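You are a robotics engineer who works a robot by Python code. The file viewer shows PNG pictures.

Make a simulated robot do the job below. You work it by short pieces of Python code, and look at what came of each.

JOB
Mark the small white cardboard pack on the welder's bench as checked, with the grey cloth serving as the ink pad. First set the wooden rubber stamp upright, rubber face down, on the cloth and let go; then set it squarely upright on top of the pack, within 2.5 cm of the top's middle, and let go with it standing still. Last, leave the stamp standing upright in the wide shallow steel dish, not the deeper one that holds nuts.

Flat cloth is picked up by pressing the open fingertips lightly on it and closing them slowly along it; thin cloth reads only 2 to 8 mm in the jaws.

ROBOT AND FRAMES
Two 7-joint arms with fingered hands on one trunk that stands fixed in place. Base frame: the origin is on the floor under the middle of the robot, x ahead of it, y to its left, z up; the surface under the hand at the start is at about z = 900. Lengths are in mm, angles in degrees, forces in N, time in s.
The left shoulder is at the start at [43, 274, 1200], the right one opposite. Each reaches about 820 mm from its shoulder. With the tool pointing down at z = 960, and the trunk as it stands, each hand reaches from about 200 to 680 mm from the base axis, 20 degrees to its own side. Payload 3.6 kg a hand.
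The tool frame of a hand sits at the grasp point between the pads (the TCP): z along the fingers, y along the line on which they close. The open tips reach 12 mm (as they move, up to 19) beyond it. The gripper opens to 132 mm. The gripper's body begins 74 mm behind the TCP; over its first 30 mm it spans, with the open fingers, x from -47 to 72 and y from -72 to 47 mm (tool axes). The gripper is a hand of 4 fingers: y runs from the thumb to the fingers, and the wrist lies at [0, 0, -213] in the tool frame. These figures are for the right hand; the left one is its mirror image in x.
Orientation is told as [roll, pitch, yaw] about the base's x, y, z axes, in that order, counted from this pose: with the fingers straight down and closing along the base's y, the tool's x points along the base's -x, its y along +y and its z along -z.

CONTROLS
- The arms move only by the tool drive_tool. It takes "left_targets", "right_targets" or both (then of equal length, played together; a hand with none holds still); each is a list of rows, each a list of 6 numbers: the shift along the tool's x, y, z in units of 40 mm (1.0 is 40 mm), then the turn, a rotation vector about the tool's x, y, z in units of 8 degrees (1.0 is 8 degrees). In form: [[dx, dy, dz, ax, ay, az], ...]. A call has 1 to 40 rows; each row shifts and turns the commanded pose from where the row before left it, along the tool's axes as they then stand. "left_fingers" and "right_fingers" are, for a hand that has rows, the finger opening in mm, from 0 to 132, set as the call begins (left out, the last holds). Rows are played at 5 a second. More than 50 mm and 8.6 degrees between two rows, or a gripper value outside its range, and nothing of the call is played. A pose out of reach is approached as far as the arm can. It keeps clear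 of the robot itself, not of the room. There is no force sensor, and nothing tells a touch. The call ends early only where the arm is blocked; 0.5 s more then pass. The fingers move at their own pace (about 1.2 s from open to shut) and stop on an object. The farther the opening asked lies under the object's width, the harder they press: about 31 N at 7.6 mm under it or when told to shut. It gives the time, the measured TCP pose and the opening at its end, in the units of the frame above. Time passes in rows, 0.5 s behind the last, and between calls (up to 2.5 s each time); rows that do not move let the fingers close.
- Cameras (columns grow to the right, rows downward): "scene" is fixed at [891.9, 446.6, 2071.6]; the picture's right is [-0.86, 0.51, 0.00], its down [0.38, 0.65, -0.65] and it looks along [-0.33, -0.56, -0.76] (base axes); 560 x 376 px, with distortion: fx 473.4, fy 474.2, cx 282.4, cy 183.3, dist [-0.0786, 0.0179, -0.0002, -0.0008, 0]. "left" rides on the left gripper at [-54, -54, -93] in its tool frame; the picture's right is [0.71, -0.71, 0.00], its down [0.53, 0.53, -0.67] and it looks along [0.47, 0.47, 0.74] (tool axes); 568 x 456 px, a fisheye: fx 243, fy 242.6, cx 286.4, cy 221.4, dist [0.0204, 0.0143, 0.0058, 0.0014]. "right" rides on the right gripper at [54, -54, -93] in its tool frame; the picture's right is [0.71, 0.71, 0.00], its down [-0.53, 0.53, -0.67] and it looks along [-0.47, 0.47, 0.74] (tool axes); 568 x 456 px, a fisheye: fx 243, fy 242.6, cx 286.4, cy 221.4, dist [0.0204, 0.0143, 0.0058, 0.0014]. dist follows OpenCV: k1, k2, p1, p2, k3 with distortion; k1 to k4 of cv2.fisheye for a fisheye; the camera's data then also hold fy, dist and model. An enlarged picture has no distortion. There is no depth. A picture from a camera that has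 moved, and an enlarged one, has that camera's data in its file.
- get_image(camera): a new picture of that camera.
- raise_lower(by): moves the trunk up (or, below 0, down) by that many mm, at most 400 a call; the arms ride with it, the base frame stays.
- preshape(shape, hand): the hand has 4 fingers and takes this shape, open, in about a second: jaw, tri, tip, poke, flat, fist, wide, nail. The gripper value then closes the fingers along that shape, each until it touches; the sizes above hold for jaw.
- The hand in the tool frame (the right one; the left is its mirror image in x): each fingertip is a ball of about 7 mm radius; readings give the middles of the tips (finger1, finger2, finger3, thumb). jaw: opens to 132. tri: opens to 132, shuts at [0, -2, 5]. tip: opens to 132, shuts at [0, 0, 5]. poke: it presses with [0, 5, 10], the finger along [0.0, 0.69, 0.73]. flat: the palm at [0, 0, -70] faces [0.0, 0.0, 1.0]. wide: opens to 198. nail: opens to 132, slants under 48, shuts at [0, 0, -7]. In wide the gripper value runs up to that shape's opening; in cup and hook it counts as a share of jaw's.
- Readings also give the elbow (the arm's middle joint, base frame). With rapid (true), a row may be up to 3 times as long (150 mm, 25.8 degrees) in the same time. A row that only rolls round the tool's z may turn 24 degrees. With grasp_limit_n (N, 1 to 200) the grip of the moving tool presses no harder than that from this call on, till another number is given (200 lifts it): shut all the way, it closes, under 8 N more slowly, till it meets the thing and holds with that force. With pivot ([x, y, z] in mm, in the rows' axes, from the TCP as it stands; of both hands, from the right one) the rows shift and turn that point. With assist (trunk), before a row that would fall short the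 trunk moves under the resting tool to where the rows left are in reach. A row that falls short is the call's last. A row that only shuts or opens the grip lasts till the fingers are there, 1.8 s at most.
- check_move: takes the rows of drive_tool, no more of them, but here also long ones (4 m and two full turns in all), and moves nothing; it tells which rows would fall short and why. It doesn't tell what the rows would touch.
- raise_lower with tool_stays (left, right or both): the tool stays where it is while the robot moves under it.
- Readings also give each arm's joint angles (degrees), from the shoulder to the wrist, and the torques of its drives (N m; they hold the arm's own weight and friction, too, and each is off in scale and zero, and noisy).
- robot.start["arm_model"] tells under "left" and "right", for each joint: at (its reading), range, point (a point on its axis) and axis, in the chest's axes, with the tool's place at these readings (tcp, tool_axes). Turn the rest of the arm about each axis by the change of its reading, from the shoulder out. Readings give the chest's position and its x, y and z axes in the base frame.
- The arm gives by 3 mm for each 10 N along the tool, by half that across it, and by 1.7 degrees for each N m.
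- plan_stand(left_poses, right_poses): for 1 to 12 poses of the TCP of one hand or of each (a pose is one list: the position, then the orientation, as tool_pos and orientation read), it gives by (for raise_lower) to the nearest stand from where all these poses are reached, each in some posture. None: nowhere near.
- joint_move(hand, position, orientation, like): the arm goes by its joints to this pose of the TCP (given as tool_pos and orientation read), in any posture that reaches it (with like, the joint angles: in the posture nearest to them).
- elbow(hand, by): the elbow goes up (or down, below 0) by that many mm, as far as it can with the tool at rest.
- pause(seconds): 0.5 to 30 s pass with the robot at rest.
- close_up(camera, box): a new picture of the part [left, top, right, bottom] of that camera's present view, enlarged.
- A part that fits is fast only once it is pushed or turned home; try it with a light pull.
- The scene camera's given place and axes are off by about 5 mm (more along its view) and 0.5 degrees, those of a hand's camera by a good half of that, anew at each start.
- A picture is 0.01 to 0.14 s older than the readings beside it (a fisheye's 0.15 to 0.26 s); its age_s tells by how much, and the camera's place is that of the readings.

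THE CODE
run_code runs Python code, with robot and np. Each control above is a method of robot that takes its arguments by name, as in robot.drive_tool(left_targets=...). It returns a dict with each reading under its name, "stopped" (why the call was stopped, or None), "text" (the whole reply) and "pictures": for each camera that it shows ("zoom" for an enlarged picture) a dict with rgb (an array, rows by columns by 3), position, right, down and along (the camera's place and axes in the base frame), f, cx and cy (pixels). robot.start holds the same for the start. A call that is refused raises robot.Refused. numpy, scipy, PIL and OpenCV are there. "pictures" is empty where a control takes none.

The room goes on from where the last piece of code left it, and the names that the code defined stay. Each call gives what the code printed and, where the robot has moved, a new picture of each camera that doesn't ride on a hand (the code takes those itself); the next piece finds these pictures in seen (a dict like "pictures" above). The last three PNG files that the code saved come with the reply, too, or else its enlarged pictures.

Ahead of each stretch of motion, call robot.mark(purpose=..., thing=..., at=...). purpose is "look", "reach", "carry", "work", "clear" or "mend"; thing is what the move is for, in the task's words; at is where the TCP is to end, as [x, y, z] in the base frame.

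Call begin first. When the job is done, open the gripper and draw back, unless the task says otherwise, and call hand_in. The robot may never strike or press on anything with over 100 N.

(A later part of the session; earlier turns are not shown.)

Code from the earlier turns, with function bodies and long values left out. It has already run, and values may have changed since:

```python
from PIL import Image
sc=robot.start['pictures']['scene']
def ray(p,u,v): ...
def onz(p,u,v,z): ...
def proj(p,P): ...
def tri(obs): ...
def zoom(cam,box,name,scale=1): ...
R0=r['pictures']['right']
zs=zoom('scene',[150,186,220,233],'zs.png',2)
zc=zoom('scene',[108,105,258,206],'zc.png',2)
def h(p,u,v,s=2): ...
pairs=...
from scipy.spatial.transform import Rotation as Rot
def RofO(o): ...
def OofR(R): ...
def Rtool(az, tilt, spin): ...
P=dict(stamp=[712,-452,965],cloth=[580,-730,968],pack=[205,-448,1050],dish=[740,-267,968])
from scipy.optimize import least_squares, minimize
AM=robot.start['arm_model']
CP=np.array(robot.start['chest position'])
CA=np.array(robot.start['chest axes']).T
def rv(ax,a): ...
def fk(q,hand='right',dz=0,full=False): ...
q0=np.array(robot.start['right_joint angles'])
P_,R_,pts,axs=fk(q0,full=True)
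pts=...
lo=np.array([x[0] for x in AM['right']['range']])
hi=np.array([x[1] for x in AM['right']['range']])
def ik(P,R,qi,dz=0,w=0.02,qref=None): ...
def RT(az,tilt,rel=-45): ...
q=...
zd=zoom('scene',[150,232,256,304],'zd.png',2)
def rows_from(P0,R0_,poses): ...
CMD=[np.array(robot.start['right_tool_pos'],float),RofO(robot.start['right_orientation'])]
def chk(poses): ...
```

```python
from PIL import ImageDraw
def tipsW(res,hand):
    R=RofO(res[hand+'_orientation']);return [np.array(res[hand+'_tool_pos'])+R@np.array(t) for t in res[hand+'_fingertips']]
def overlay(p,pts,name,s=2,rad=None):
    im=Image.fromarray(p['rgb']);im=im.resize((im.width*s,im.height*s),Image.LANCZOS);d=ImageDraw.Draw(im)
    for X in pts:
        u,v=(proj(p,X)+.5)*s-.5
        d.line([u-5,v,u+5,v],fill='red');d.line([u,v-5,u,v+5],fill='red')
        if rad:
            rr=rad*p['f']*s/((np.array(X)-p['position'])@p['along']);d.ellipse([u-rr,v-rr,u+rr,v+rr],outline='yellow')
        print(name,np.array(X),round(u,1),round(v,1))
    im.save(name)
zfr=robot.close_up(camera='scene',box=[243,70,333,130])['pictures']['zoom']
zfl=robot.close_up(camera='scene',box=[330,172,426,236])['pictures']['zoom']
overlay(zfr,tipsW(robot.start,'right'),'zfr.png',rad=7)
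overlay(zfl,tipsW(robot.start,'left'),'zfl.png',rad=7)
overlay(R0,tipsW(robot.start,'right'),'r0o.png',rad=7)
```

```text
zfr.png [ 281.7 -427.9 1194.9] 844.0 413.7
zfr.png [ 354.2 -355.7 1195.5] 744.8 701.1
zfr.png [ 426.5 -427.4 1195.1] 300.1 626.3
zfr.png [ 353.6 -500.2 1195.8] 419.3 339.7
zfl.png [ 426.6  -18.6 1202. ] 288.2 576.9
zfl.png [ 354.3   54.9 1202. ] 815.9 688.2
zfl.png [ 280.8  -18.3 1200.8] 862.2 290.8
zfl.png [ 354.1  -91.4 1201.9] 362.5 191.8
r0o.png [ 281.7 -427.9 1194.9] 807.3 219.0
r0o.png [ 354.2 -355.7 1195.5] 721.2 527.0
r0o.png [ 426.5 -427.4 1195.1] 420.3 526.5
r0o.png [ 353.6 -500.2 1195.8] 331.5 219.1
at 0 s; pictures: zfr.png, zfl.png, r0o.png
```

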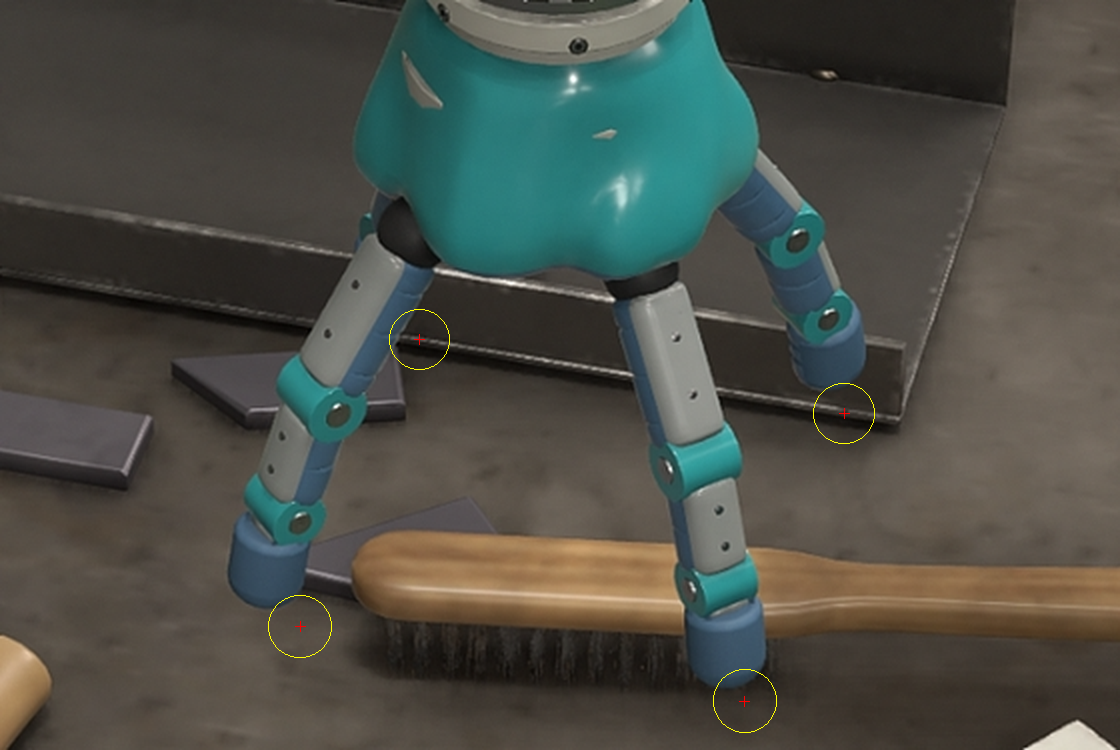

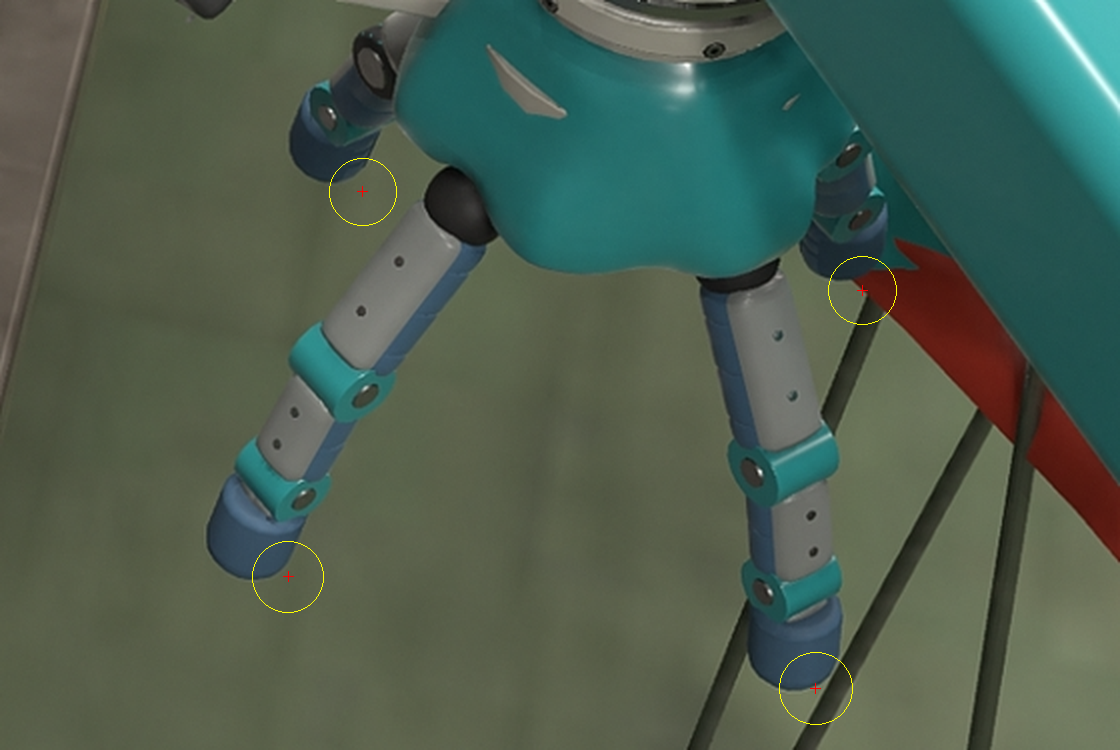

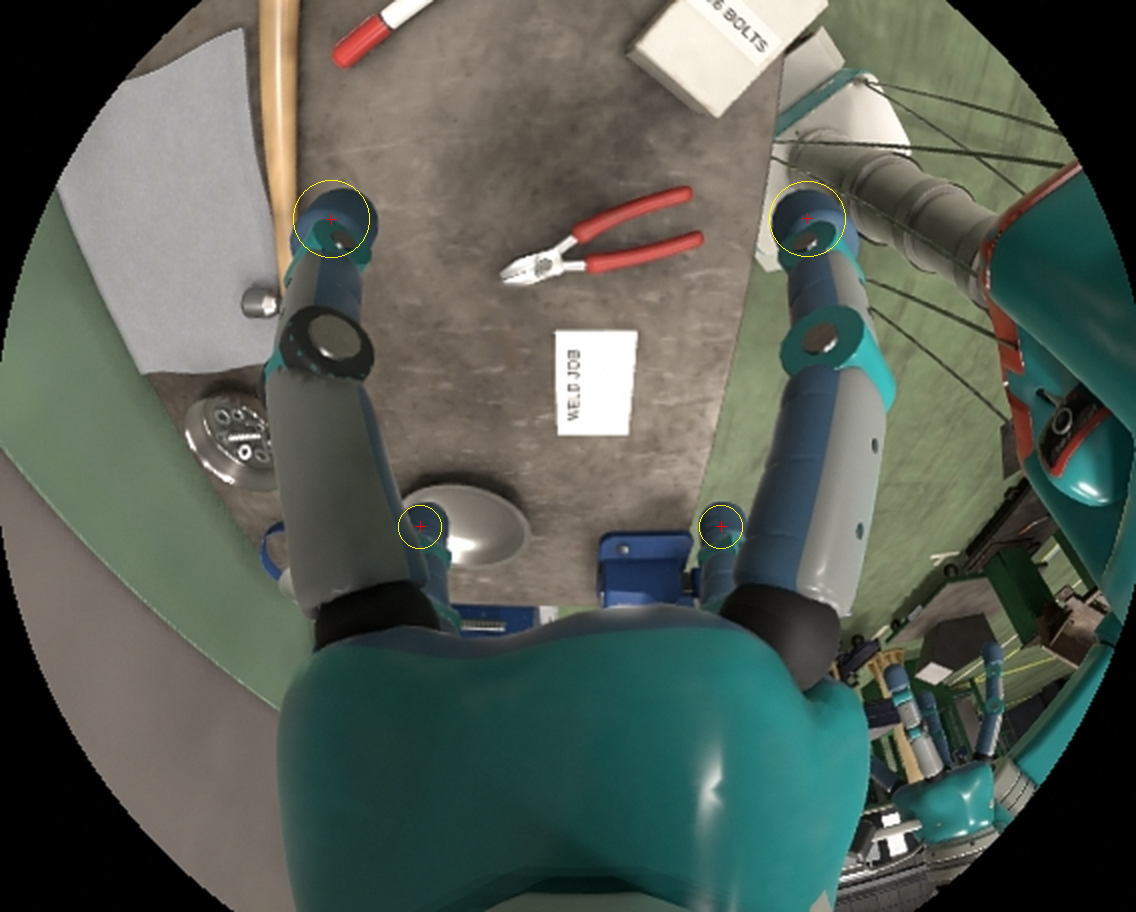

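```python
def corr(p,x):
    B=np.array([p['right'],p['down'],p['along']]).T
    B2=B@Rot.from_rotvec(np.radians(x[3:6])).as_matrix()
    q=dict(p);q['position']=np.array(p['position'])+B@x[:3];q['right'],q['down'],q['along']=B2.T;return q
def isscene(p): return abs(p['position'][2]-2071.6)<1
KN=[]  # known points: (obs, X, sigma mm)
tr=tipsW(robot.start,'right');tl=tipsW(robot.start,'left')
for i,uv in zip((0,1,2),[(827,360),(726,654),(265,577)]):KN.append((h(zfr,*uv),tr[i],1.5))
for i,uv in zip((0,1,2,3),[(252,543),(793,654),(840,246),(329,148)]):KN.append((h(zfl,*uv),tl[i],1.5))
for i,uv in zip((0,1,2,3),[(807,224),(720,526),(425,526),(340,225)]):KN.append((h(R0,*uv),tr[i],1.0))
ontable={'c1':0.5,'c2':0.5,'c3':0.5,'c4':0.5,'bb':0}
def bundle(verbose=True):
    names=list(pairs);X0=np.array([tri(pairs[k])[0] for k in names])
    def res_(o,X,x):
        p,u,v=o;pc=corr(p,x[:6] if isscene(p) else x[6:12]);oo,d=ray(pc,u,v);w=X-oo;return np.cross(w,d)
    def f(x):
        out=[x[:3]/[5,5,8],x[3:6]/.5,x[6:9]/3,x[9:12]/.3,[(x[12]-900)/20]]
        for o,X,s in KN: out.append(res_(o,X,x)/s)
        for i,k in enumerate(names):
            X=x[13+3*i:16+3*i]
            for o in pairs[k]: out.append(res_(o,X,x)/0.7)
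            if k in ontable: out.append([(X[2]-x[12]-ontable[k])/0.7])
        return np.concatenate(out)
    s=least_squares(f,np.r_[np.zeros(12),900,X0.ravel()]);x=s.x
    cov=np.linalg.inv(s.jac.T@s.jac)
    pts={k:x[13+3*i:16+3*i] for i,k in enumerate(names)}
    if verbose:
        print('cost',s.cost,'scene',x[:6].round(2).tolist(),'hand',x[6:12].round(2).tolist(),'table',x[12].round(1),'+-',np.sqrt(cov[12,12]).round(1))
        for k in names:print(k,pts[k],[round(float(np.linalg.norm(res_(o,pts[k],x))),1) for o in pairs[k]])
    return x[:6],x[6:12],x[12],pts
XS,XH,ZT,PT=bundle()
def C(o): 
    p,u,v=o;return (corr(p,XS if isscene(p) else XH),u,v)
def Cp(p): return corr(p,XS if isscene(p) else XH)
print('stamp base',[onz(*C(h(zs,u,v)),ZT) for u,v in [(373,482),(640,598),(716,500)]])
for dz in (15,20): print('top',dz,[onz(*C(h(zs,u,v)),ZT+dz) for u,v in [(368,445),(628,560),(711,455),(536,447)]])
for dz in (55,60,65,70): print('knob',dz,onz(*C(h(zs,499,300)),ZT+dz))
```

```text
cost 8.679862293744044 scene [5.71, -2.48, 6.18, -0.59, 0.03, -0.17] hand [-0.8, 0.34, -3.27, 0.19, 0.03, 0.04] table 899.2 +- 1.7
c1 [ 462.6 -340.8  899.7] [0.2, 0.2]
c2 [ 409.  -287.5  899.8] [0.1, 0.1]
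c3 [ 498.2 -197.7  899.6] [0.1, 0.1]
c4 [ 551.8 -251.3  899.6] [0.1, 0.1]
rivet [ 417.9 -395.   911.4] [0.4, 0.4]
l1 [ 189.6 -478.   972.4] [0.0, 0.0]
l2 [ 181.3 -419.6  971.8] [0.1, 0.1]
l3 [ 204.  -416.1  972. ] [0.7, 0.7]
l4 [ 212.7 -474.8  971.6] [0.1, 0.1]
b1 [ 254.4 -473.4  970.3] [0.2, 0.2]
b2 [ 245.4 -406.9  970. ] [0.1, 0.1]
b3 [ 138.8 -422.   969.9] [0.0, 0.0]
bb [ 255.1 -472.6  899.3] [0.1, 0.2]
stamp base [array([ 737.1, -463.3,  899.2]), array([ 703.5, -411.9,  899.2]), array([ 681.7, -425.9,  899.2])]
top 15 [array([ 736.5, -460.3,  914.2]), array([ 704.3, -410.2,  914.2]), array([ 680.8, -425. ,  914.2]), array([ 709. , -443.7,  914.2])]
top 20 [array([ 737.2, -456.4,  919.2]), array([ 705. , -406.5,  919.2]), array([ 681.7, -421.3,  919.2]), array([ 709.7, -439.8,  919.2])]
knob 55 [ 707.7 -448.3  954.2]
knob 60 [ 708.5 -444.3  959.2]
knob 65 [ 709.3 -440.3  964.2]
knob 70 [ 710.1 -436.3  969.2]
at 0 s; pictures: none, as the robot has not moved
```

```python
from scipy.interpolate import PchipInterpolator, CubicSpline
def path(wps,vmax=36,wmax=6.5,nmin=3,kind='pchip'):
    # wps rows: x,y,z,az,tilt ; smooth start and stop
    W=np.array(wps,float)
    seg=np.maximum(np.linalg.norm(np.diff(W[:,:3],axis=0),axis=1)/vmax,np.linalg.norm(np.diff(W[:,3:],axis=0),axis=1)/wmax)
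    s=np.r_[0,np.cumsum(seg)]
    F=PchipInterpolator(s,W) if kind=='pchip' else CubicSpline(s,W,bc_type='natural')
    ss=np.linspace(0,s[-1],400);D=F(ss)
    c=np.r_[0,np.cumsum(np.maximum(np.linalg.norm(np.diff(D[:,:3],axis=0),axis=1)/vmax,np.linalg.norm(np.diff(D[:,3:],axis=0),axis=1)/wmax))]
    n=max(nmin,int(np.ceil(c[-1]))+3)
    k=np.arange(n)+.5;v=np.minimum(1,np.minimum(k,n-k)/3);u=np.cumsum(v)/v.sum()
    return [F(np.interp(x*c[-1],c,ss)) for x in u]
def poses_of(st): return [(w[:3],RT(w[3],w[4])) for w in st]
ST=np.r_[CMD[0],45,0]
def go(st,fingers=None,hold=0,**kw):
    global ST,last
    ps=poses_of(st);rows=rows_from(CMD[0],CMD[1],ps)+[[0.]*6]*hold
    if fingers is not None: kw['right_fingers']=fingers
    res=robot.drive_tool(right_targets=rows,**kw);last=res
    CMD[0],CMD[1]=np.array(ps[-1][0]),ps[-1][1];ST=np.array(st[-1])
    show(res);return res
def show(res):
    print('t',res['t'],'stopped',res['stopped'],'pos',res['right_tool_pos'],'cmd',CMD[0],'ori',res['right_orientation'],'cmd',OofR(CMD[1]),'open',res['right_opening'])
    print(' q',res['right_joint angles'],'tq',res['right_joint torques'],'tips',res['right_fingertips'],'chest',res.get('chest position'))
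knob=np.array([709,-444,959.]);Rg=RT(5,33)
pre=knob-70*Rg[:,2]
st=path([ST,np.r_[560,-444,1105,15,26],np.r_[pre,5,33]],kind='cubic')
print(np.array(st));t_=chk(poses_of(st));print(t_)
if 'every row is in reach' in t_:
    robot.mark(purpose='reach',thing='wooden rubber stamp',at=[float(x) for x in knob])
    go(st,fingers=80)
    R1=robot.get_image(camera='right')['pictures']['right']
    overlay(Cp(R1),[knob,[709,-444,899.2]],'r1.png')
    print(proj(R1,knob))
```

```text
[[ 358.7 -427.9 1198.9   44.2    0.7]
 [ 373.2 -429.2 1193.3   41.9    2.7]
 [ 397.5 -431.5 1183.9   38.1    6.2]
 [ 427.1 -434.1 1172.1   33.4   10.3]
 [ 457.7 -436.8 1159.1   28.8   14.4]
 [ 488.8 -439.3 1144.8   24.2   18.3]
 [ 519.3 -441.5 1129.2   20.    21.9]
 [ 548.9 -443.4 1112.    16.3   25. ]
 [ 577.5 -444.8 1093.1   13.1   27.5]
 [ 605.1 -445.8 1072.6   10.4   29.4]
 [ 631.8 -446.5 1051.     8.1   31. ]
 [ 653.6 -447.  1032.6    6.4   32.1]
 [ 666.7 -447.2 1021.4    5.3   32.8]
 [ 671.  -447.3 1017.7    5.    33. ]]
every row is in reach
right fingertips at the last pose, as now bent (base frame): [[625.0, -400.0, 988.0], [710.0, -392.0, 1043.0], [719.0, -494.0, 1043.0], [634.0, -502.0, 987.0]]
t 3.7 stopped None pos [671.2, -448.3, 1019.0] cmd [ 671.  -447.3 1017.7] ori [24.4, -22.6, -44.7] cmd [ 24.7 -22.7 -45. ] open 79.1
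 q [68.1, 62.2, -52.9, 62.8, 78.1, -63.8, -36.3] tq [10.57, 10.75, 3.85, 0.6, 0.0, 0.24, -0.04] tips [[45.4, 0.4, 4.7], [0.0, 45.6, 4.4], [-45.0, -0.5, 4.4], [-0.6, -46.0, 5.3]] chest [6.4, 0.8, 1173.6]
r1.png [ 709. -444.  959.] 578.3 299.2
r1.png [ 709.  -444.   899.2] 577.9 185.2
[288.  147.7]
at 4 s; pictures: scene, r1.png
```

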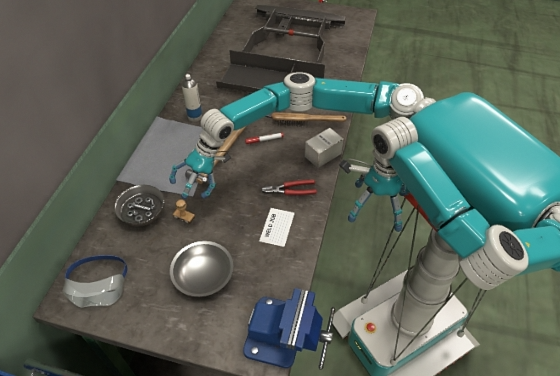

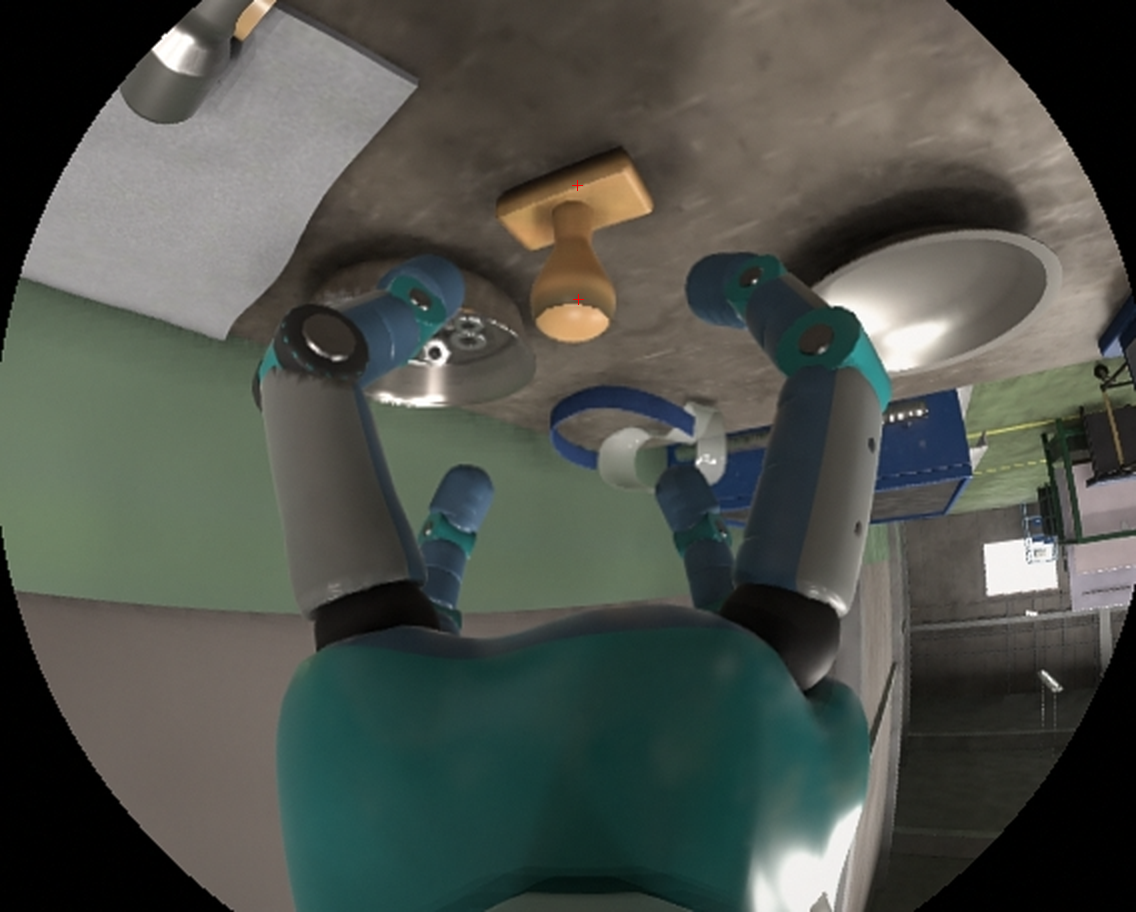

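```python
z1s=zoom('right',[232,66,342,176],'z1s.png',2)
z1d=zoom('right',[395,85,540,200],'z1d.png',2)
z1c=zoom('right',[20,0,220,180],'z1c.png',2)
```

```text
at 4 s; pictures: z1s.png, z1d.png, z1c.png
```

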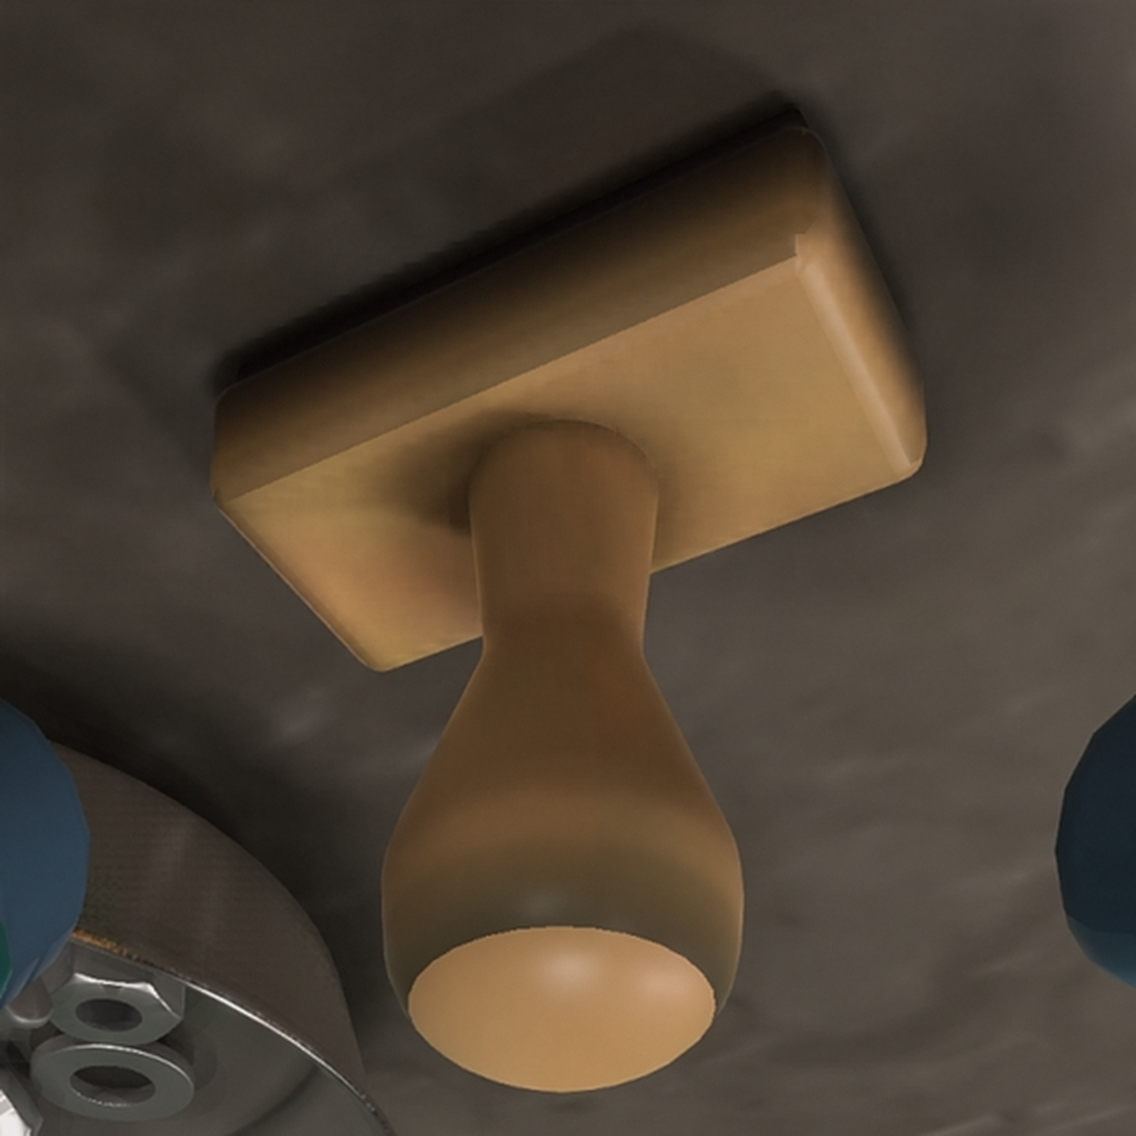

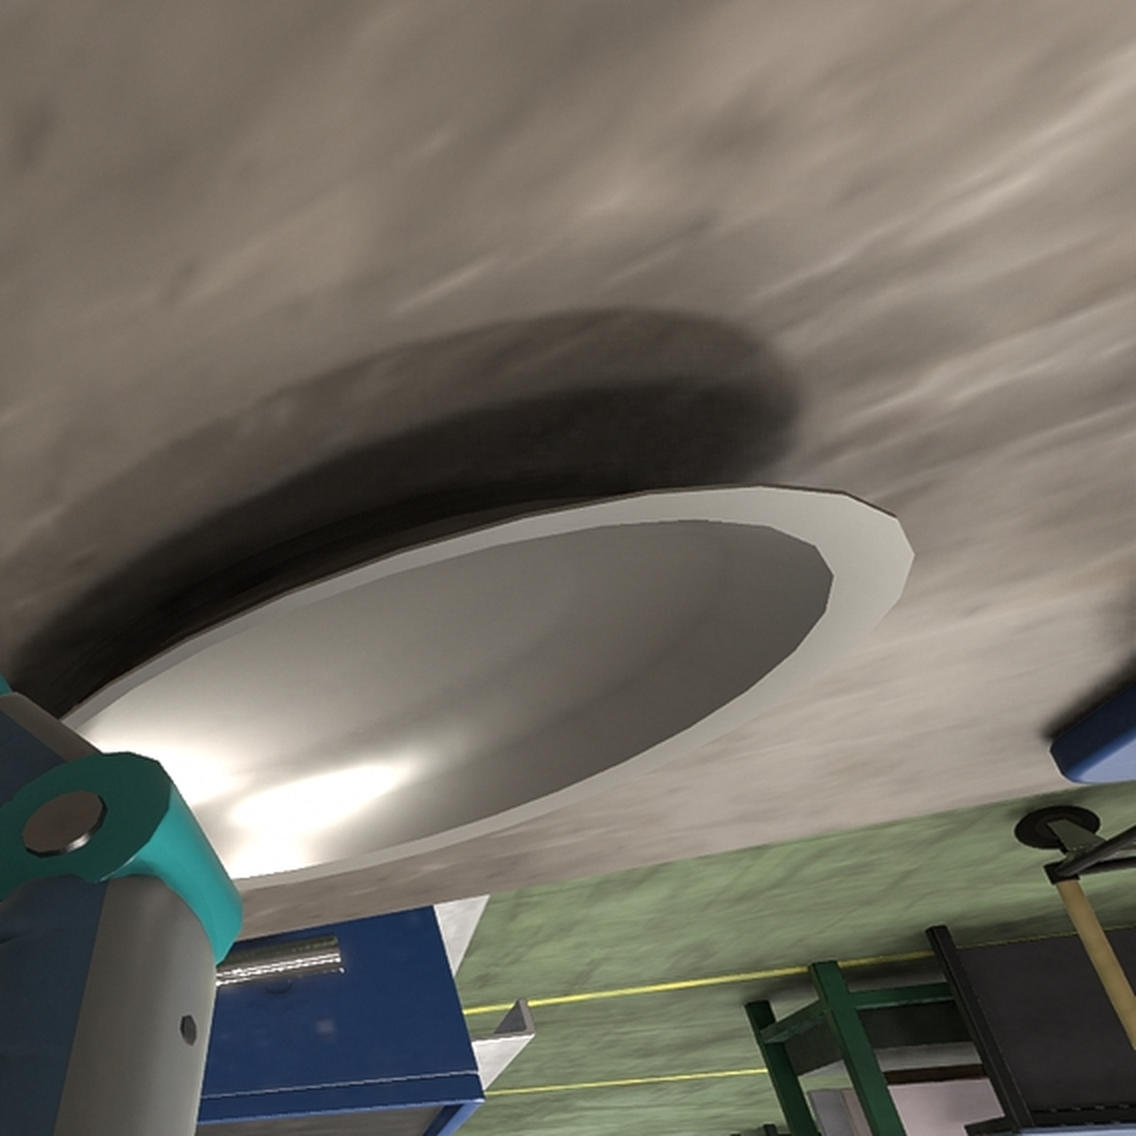

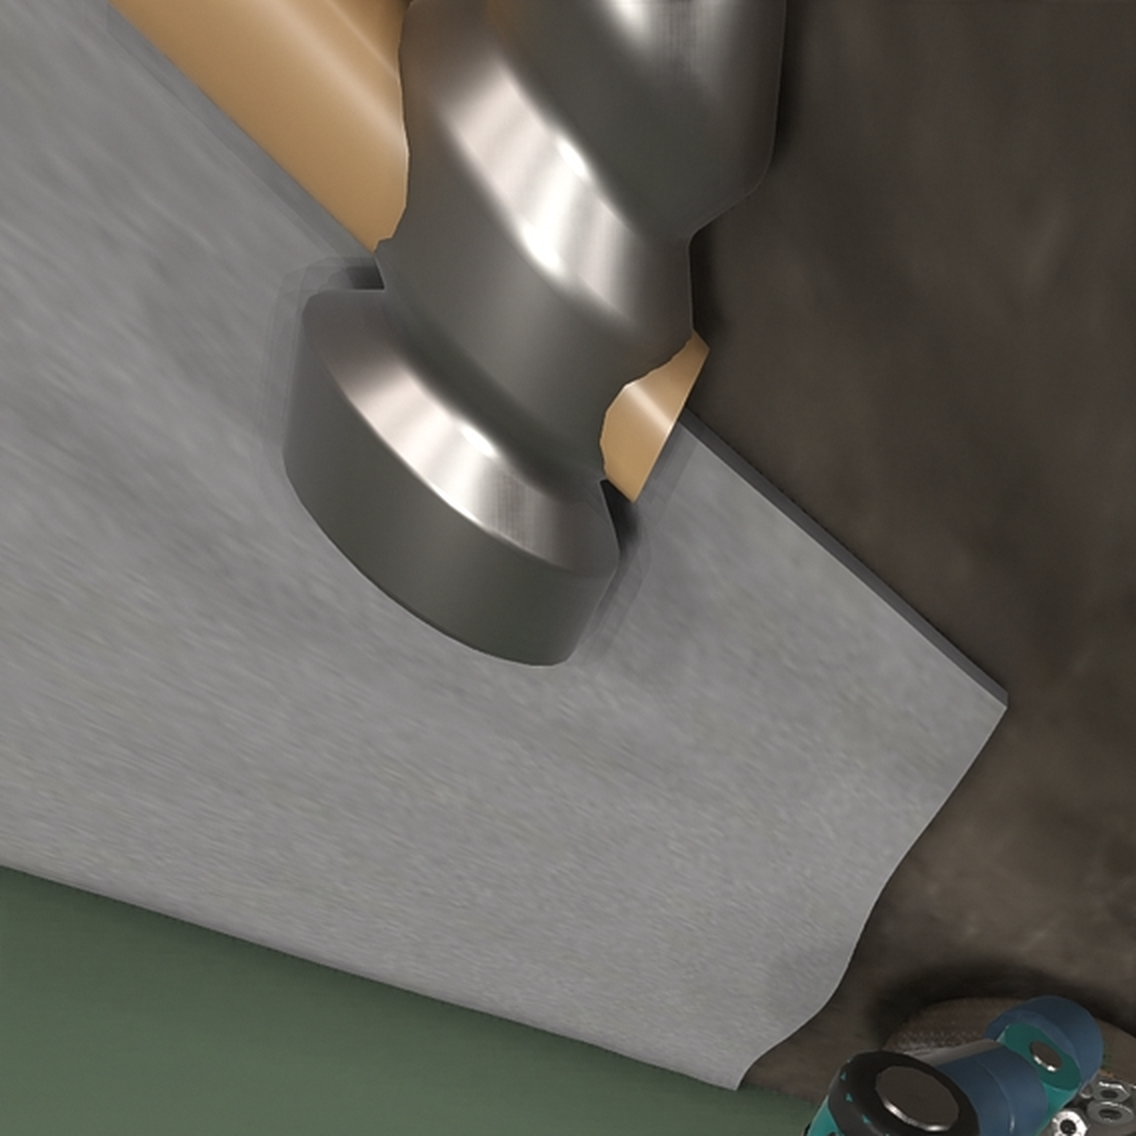

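```python
pairs.update(cap=[h(z1s,563,1007),h(zs,491,274)],s1=[h(z1s,799,256),h(zs,706,450)],s2=[h(z1s,908,472),h(zs,626,553)],s3=[h(z1s,380,670),h(zs,371,442)],
  k1=[h(z1c,1007,707),h(zs,691,163)],k2=[h(z1c,738,1088),h(zc,64,556)])
XS,XH,ZT,PT=bundle()
s4=onz(*C(h(z1s,218,497)),np.mean([PT[k][2] for k in('s1','s2','s3')]));print('s4',s4,'mid',(PT['s1']+PT['s2']+PT['s3']+s4)/4)
print('rubber corner',onz(*C(h(z1s,797,108)),ZT),onz(*C(h(z1s,226,360)),ZT))
cx_,cy_=PT['cap'][:2]
# profile: distance of silhouette rays from the vertical axis
for (ul,ur,v) in [(470,658,490),(484,644,650),(440,690,740),(400,725,820),(384,742,880),(384,742,930),(395,730,985),(409,716,1005)]:
    out=[]
    for u in (ul,ur):
        o,d=ray(*C(h(z1s,u,v)));t=((np.array([cx_,cy_])-o[:2])@d[:2])/(d[:2]@d[:2]);X=o+t*d;out.append((round(np.hypot(X[0]-cx_,X[1]-cy_),1),round(X[2],1)))
    print(v,out)
rimS=[(575,93),(700,110),(810,180),(868,280),(878,360),(855,465),(770,570),(650,645),(520,669),(400,648),(290,582),(228,480),(219,410),(255,275),(340,175),(450,115)]
rimH=[(63,718),(185,636),(400,552),(600,500),(760,487),(845,494),(895,518),(914,553),(899,600),(850,655),(700,750),(560,810),(400,855),(245,887)]
def fr(x):
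    out=[]
    for p,L in((zd,rimS),(z1d,rimH)):
        for u,v in L:
            X=onz(*C(h(p,u,v)),x[2]);out.append(np.hypot(X[0]-x[0],X[1]-x[1])-x[3])
    return out
s=least_squares(fr,[740,-240,925,85]);print('dish rim',s.x,s.fun);DISH=s.x
print('cloth',[onz(*C(h(zc,u,v)),ZT+3) for u,v in [(368,87),(897,186),(640,677),(64,556),(790,365)]])
print('hammer',[onz(*C(h(zc,u,v)),ZT+15) for u,v in [(595,510),(800,585),(720,525),(1010,135)]])
```

```text
cost 12.593223254458673 scene [7.0, -4.82, 1.01, -0.68, -0.09, 0.01] hand [0.12, 0.23, -3.94, 0.17, -0.3, -0.13] table 898.3 +- 1.6
c1 [ 464.2 -342.   898.9] [0.2, 0.2]
c2 [ 410.4 -288.5  898.8] [0.1, 0.1]
c3 [ 500.  -198.6  898.6] [0.2, 0.2]
c4 [ 553.8 -252.4  898.8] [0.0, 0.0]
rivet [ 419.2 -396.3  910.7] [0.4, 0.4]
l1 [ 189.9 -479.   971.5] [0.1, 0.1]
l2 [ 181.7 -420.5  970.8] [0.1, 0.1]
l3 [ 204.4 -416.9  971.1] [0.7, 0.7]
l4 [ 213.  -475.8  970.8] [0.1, 0.1]
b1 [ 254.9 -474.4  969.6] [0.3, 0.3]
b2 [ 245.9 -407.8  969.2] [0.2, 0.2]
b3 [ 139.1 -422.8  968.7] [0.1, 0.1]
bb [ 255.8 -473.9  898.3] [0.1, 0.1]
cap [ 710.9 -445.9  968. ] [0.1, 0.1]
s1 [ 683.8 -429.   914.4] [0.6, 0.6]
s2 [ 706.4 -414.5  913.8] [0.3, 0.3]
s3 [ 738.2 -463.   914.2] [0.0, 0.0]
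k1 [ 655.6 -504.5  903.2] [0.3, 0.3]
k2 [ 847.8 -697.3  902.8] [0.4, 0.4]
s4 [ 715.4 -478.1  914.1] mid [ 711.  -446.2  914.1]
rubber corner [ 685.  -429.   898.3] [ 715.5 -478.2  898.3]
490 [(np.float64(8.9), np.float64(915.2)), (np.float64(8.5), np.float64(914.9))]
650 [(np.float64(7.3), np.float64(932.4)), (np.float64(7.2), np.float64(932.2))]
740 [(np.float64(11.0), np.float64(942.1)), (np.float64(11.2), np.float64(941.9))]
820 [(np.float64(14.3), np.float64(950.6)), (np.float64(14.2), np.float64(950.4))]
880 [(np.float64(15.5), np.float64(956.8)), (np.float64(15.6), np.float64(956.5))]
930 [(np.float64(15.4), np.float64(961.6)), (np.float64(15.5), np.float64(961.3))]
985 [(np.float64(14.3), np.float64(966.7)), (np.float64(14.4), np.float64(966.5))]
1005 [(np.float64(13.1), np.float64(968.5)), (np.float64(13.2), np.float64(968.3))]
dish rim [ 741.5 -240.7  925.6   87.4] [ 0.3  1.1  1.1  0.9  1.   1.9  0.5  1.1  0.5 -0.4 -0.1  0.2  0.   0.6
  1.2  0.9 -0.8  0.6 -1.5 -1.3 -1.8 -1.3 -1.3 -1.  -0.6  0.2  1.2  1.4
 -3.1 -1.7]
cloth [array([ 620.7, -924.5,  901.3]), array([ 424.3, -725.4,  901.3]), array([ 655.1, -506.2,  901.3]), array([ 847.7, -699.3,  901.3]), array([ 520.5, -642.2,  901.3])]
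hammer [array([ 636.6, -594.2,  913.3]), array([ 576.8, -508.4,  913.3]), array([ 592.4, -557.9,  913.3]), array([ 365.4, -717.8,  913.3])]
at 4 s; pictures: none, as the robot has not moved
```

```python
knob=np.array([711,-446,958.5]);g=knob-3.5*Rg[:,2]+np.array([0,0.5,-0.5])
st=path([ST,np.r_[g,5,33]],vmax=22)
print(np.array(st));t_=chk(poses_of(st));print(t_)
if 'every row is in reach' in t_:
    robot.mark(purpose='reach',thing='wooden rubber stamp',at=[float(x) for x in g])
    go(st,fingers=64)
    zA=zoom('right',[206,80,366,240],'zA.png',2)
    last=robot.drive_tool(right_targets=[[0]*6],right_fingers=0,grasp_limit_n=12);show(last);G1=last
    zB=zoom('right',[206,80,366,240],'zB.png',2)
    zC=zoom('scene',[145,170,235,230],'zC.png',2)
```

```text
[[ 672.6 -447.3 1015.3    5.    33. ]
 [ 677.4 -447.  1008.2    5.    33. ]
 [ 685.3 -446.7  996.4    5.    33. ]
 [ 694.8 -446.3  982.2    5.    33. ]
 [ 702.8 -445.9  970.4    5.    33. ]
 [ 707.5 -445.7  963.3    5.    33. ]
 [ 709.1 -445.7  960.9    5.    33. ]]
every row is in reach
right fingertips at the last pose, as now bent (base frame): [[680.0, -415.0, 941.0], [734.0, -410.0, 977.0], [740.0, -475.0, 977.0], [686.0, -480.0, 941.0]]
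t 5.6 stopped None pos [707.6, -445.2, 963.2] cmd [ 709.1 -445.7  960.9] ori [24.8, -22.4, -45.1] cmd [ 24.7 -22.7 -45. ] open 62.9
 q [68.2, 51.4, -53.1, 45.2, 77.6, -57.9, -44.8] tq [11.84, 10.86, 3.23, 0.89, -0.11, 0.38, 0.01] tips [[38.1, 0.1, 4.9], [0.0, 37.1, 5.9], [-37.9, -0.2, 5.7], [0.6, -38.9, 5.1]] chest [6.5, 1.0, 1173.6]
t 7.5 stopped None pos [707.5, -445.7, 963.3] cmd [ 709.1 -445.7  960.9] ori [24.8, -22.5, -45.2] cmd [ 24.7 -22.7 -45. ] open 22.5
 q [68.2, 51.4, -53.1, 45.2, 77.6, -57.8, -44.8] tq [11.83, 9.85, 3.06, 0.63, -0.03, 0.32, -0.02] tips [[21.1, -0.1, 4.9], [-1.3, 22.3, 5.4], [-17.1, 0.0, 4.8], [-0.3, -16.5, 4.7]] chest [6.6, 0.8, 1173.6]
at 7 s; pictures: scene, zA.png, zB.png, zC.png
```

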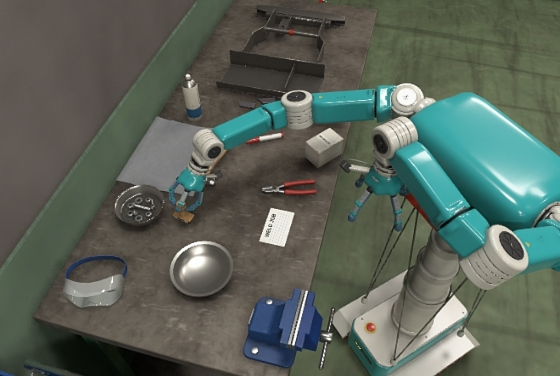

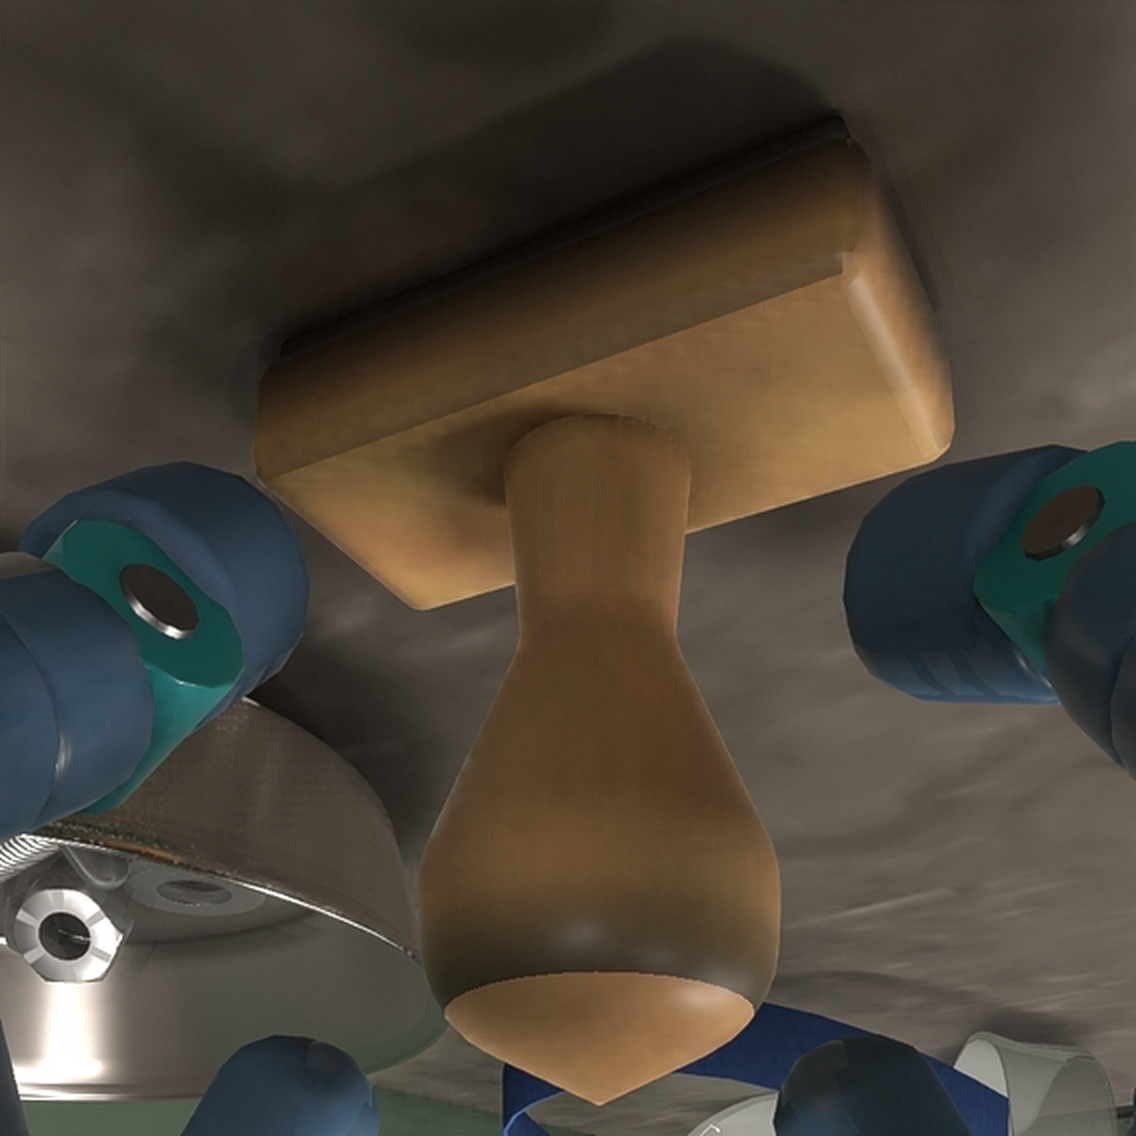

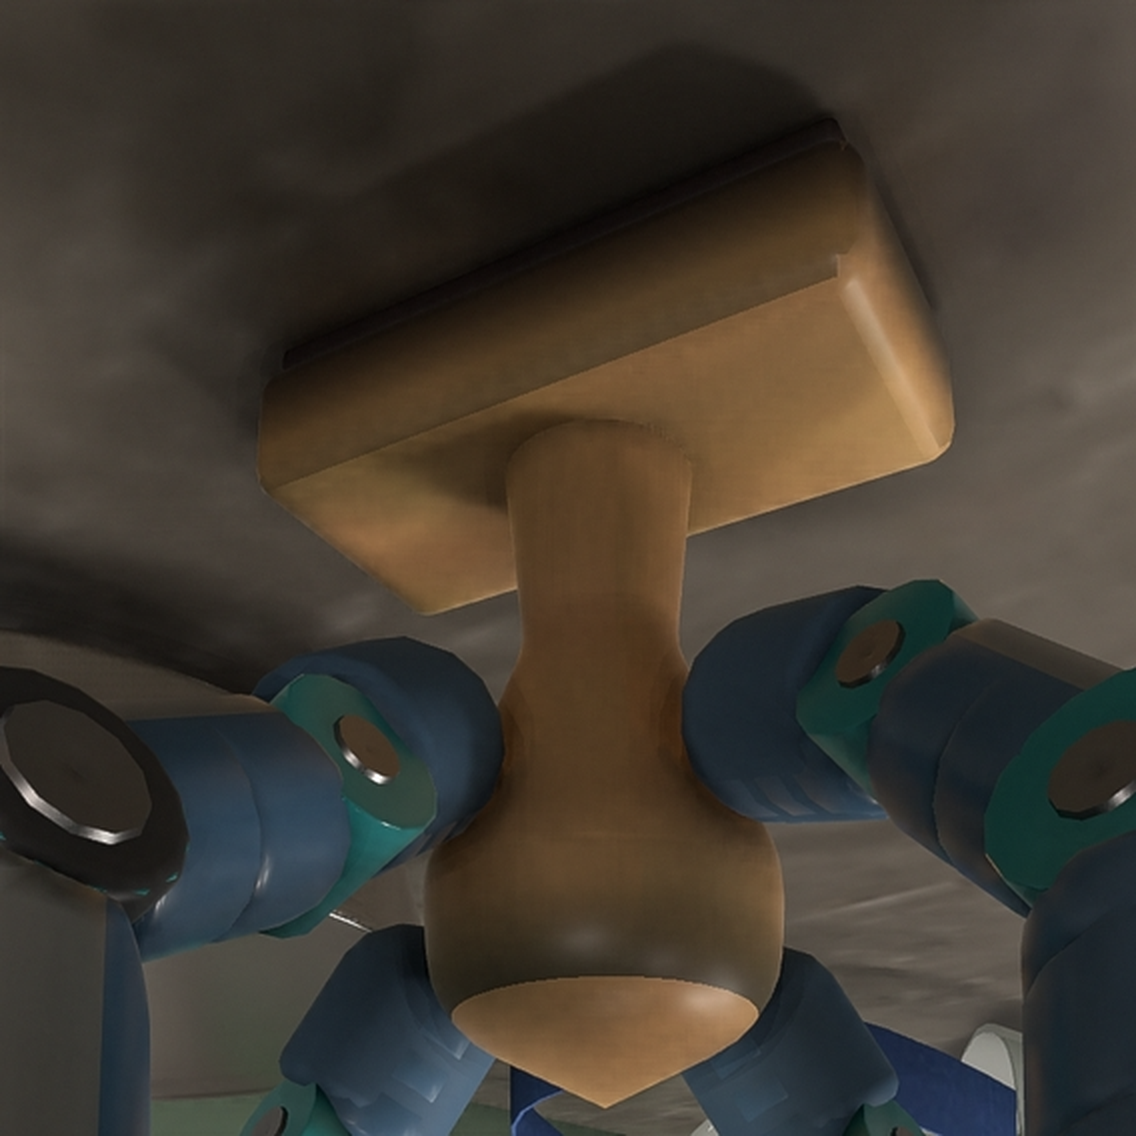

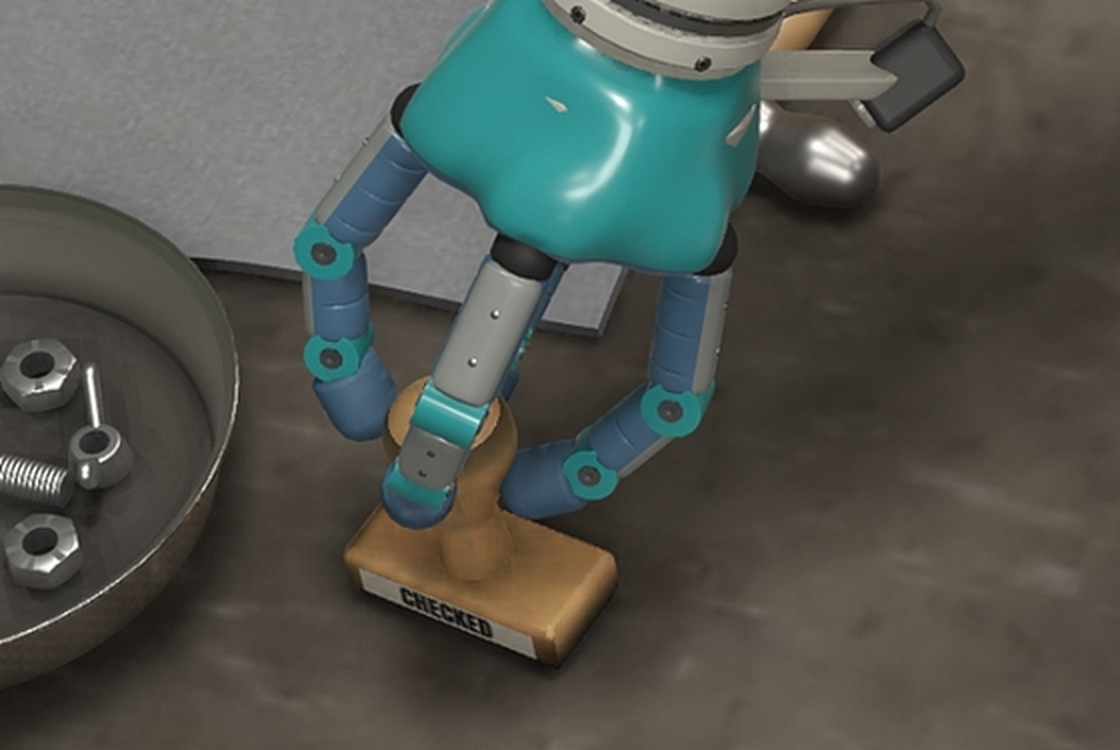

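```python
st=path([ST,[706,-451,995,4,33],[672,-515,1034,-3,33],[600,-640,1036,-13,33],[559,-713,1005,-19,33],[555,-720,978,-20,33]],vmax=30)
print(np.array(st));t_=chk(poses_of(st));print(t_)
if 'every row is in reach' in t_:
    robot.mark(purpose='carry',thing='wooden rubber stamp onto the grey cloth',at=[555,-720,966])
    go(st)
    zD=zoom('right',[206,80,366,240],'zD.png',2)
    R2=robot.get_image(camera='right')['pictures']['right'];overlay(Cp(R2),[],'r2.png')
    u,v=proj(Cp(sc),[555,-720,930]);zE=zoom('scene',[int(u-45),int(v-35),int(u+45),int(v+25)],'zE.png',2)
```

```text
[[ 709.  -445.8  965.9    4.9   33. ]
 [ 708.1 -447.4  980.5    4.6   33. ]
 [ 703.6 -455.5 1003.     3.4   33. ]
 [ 692.6 -476.3 1020.7    1.    33. ]
 [ 679.8 -500.5 1031.5   -1.6   33. ]
 [ 665.7 -526.3 1034.4   -4.    33. ]
 [ 651.1 -552.  1035.1   -6.2   33. ]
 [ 636.3 -577.5 1035.5   -8.2   33. ]
 [ 621.4 -603.  1035.8  -10.1   33. ]
 [ 606.5 -628.6 1036.   -12.1   33. ]
 [ 592.  -654.2 1034.7  -14.1   33. ]
 [ 577.9 -679.3 1027.8  -16.1   33. ]
 [ 564.8 -702.6 1015.5  -18.    33. ]
 [ 557.1 -716.3  997.2  -19.4   33. ]
 [ 555.4 -719.4  982.9  -19.9   33. ]
 [ 555.  -720.   978.   -20.    33. ]]
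every row is in reach
right fingertips at the last pose, as now bent (base frame): [[550.0, -703.0, 968.0], [574.0, -711.0, 984.0], [562.0, -736.0, 983.0], [542.0, -729.0, 969.0]]
t 11.9 stopped None pos [553.9, -721.3, 980.7] cmd [ 555. -720.  978.] ori [24.7, -22.4, -70.0] cmd [ 24.7 -22.7 -70. ] open 22.4
 q [51.2, 79.4, -48.4, 49.7, 89.5, -55.0, -44.0] tq [8.34, 16.91, 3.44, -0.06, -0.04, 0.33, 0.0] tips [[21.1, -0.1, 4.9], [0.1, 21.4, 4.8], [-17.1, 0.0, 4.8], [-0.1, -16.3, 6.1]] chest [6.4, 0.2, 1171.5]
at 12 s; pictures: scene, zD.png, r2.png, zE.png
```

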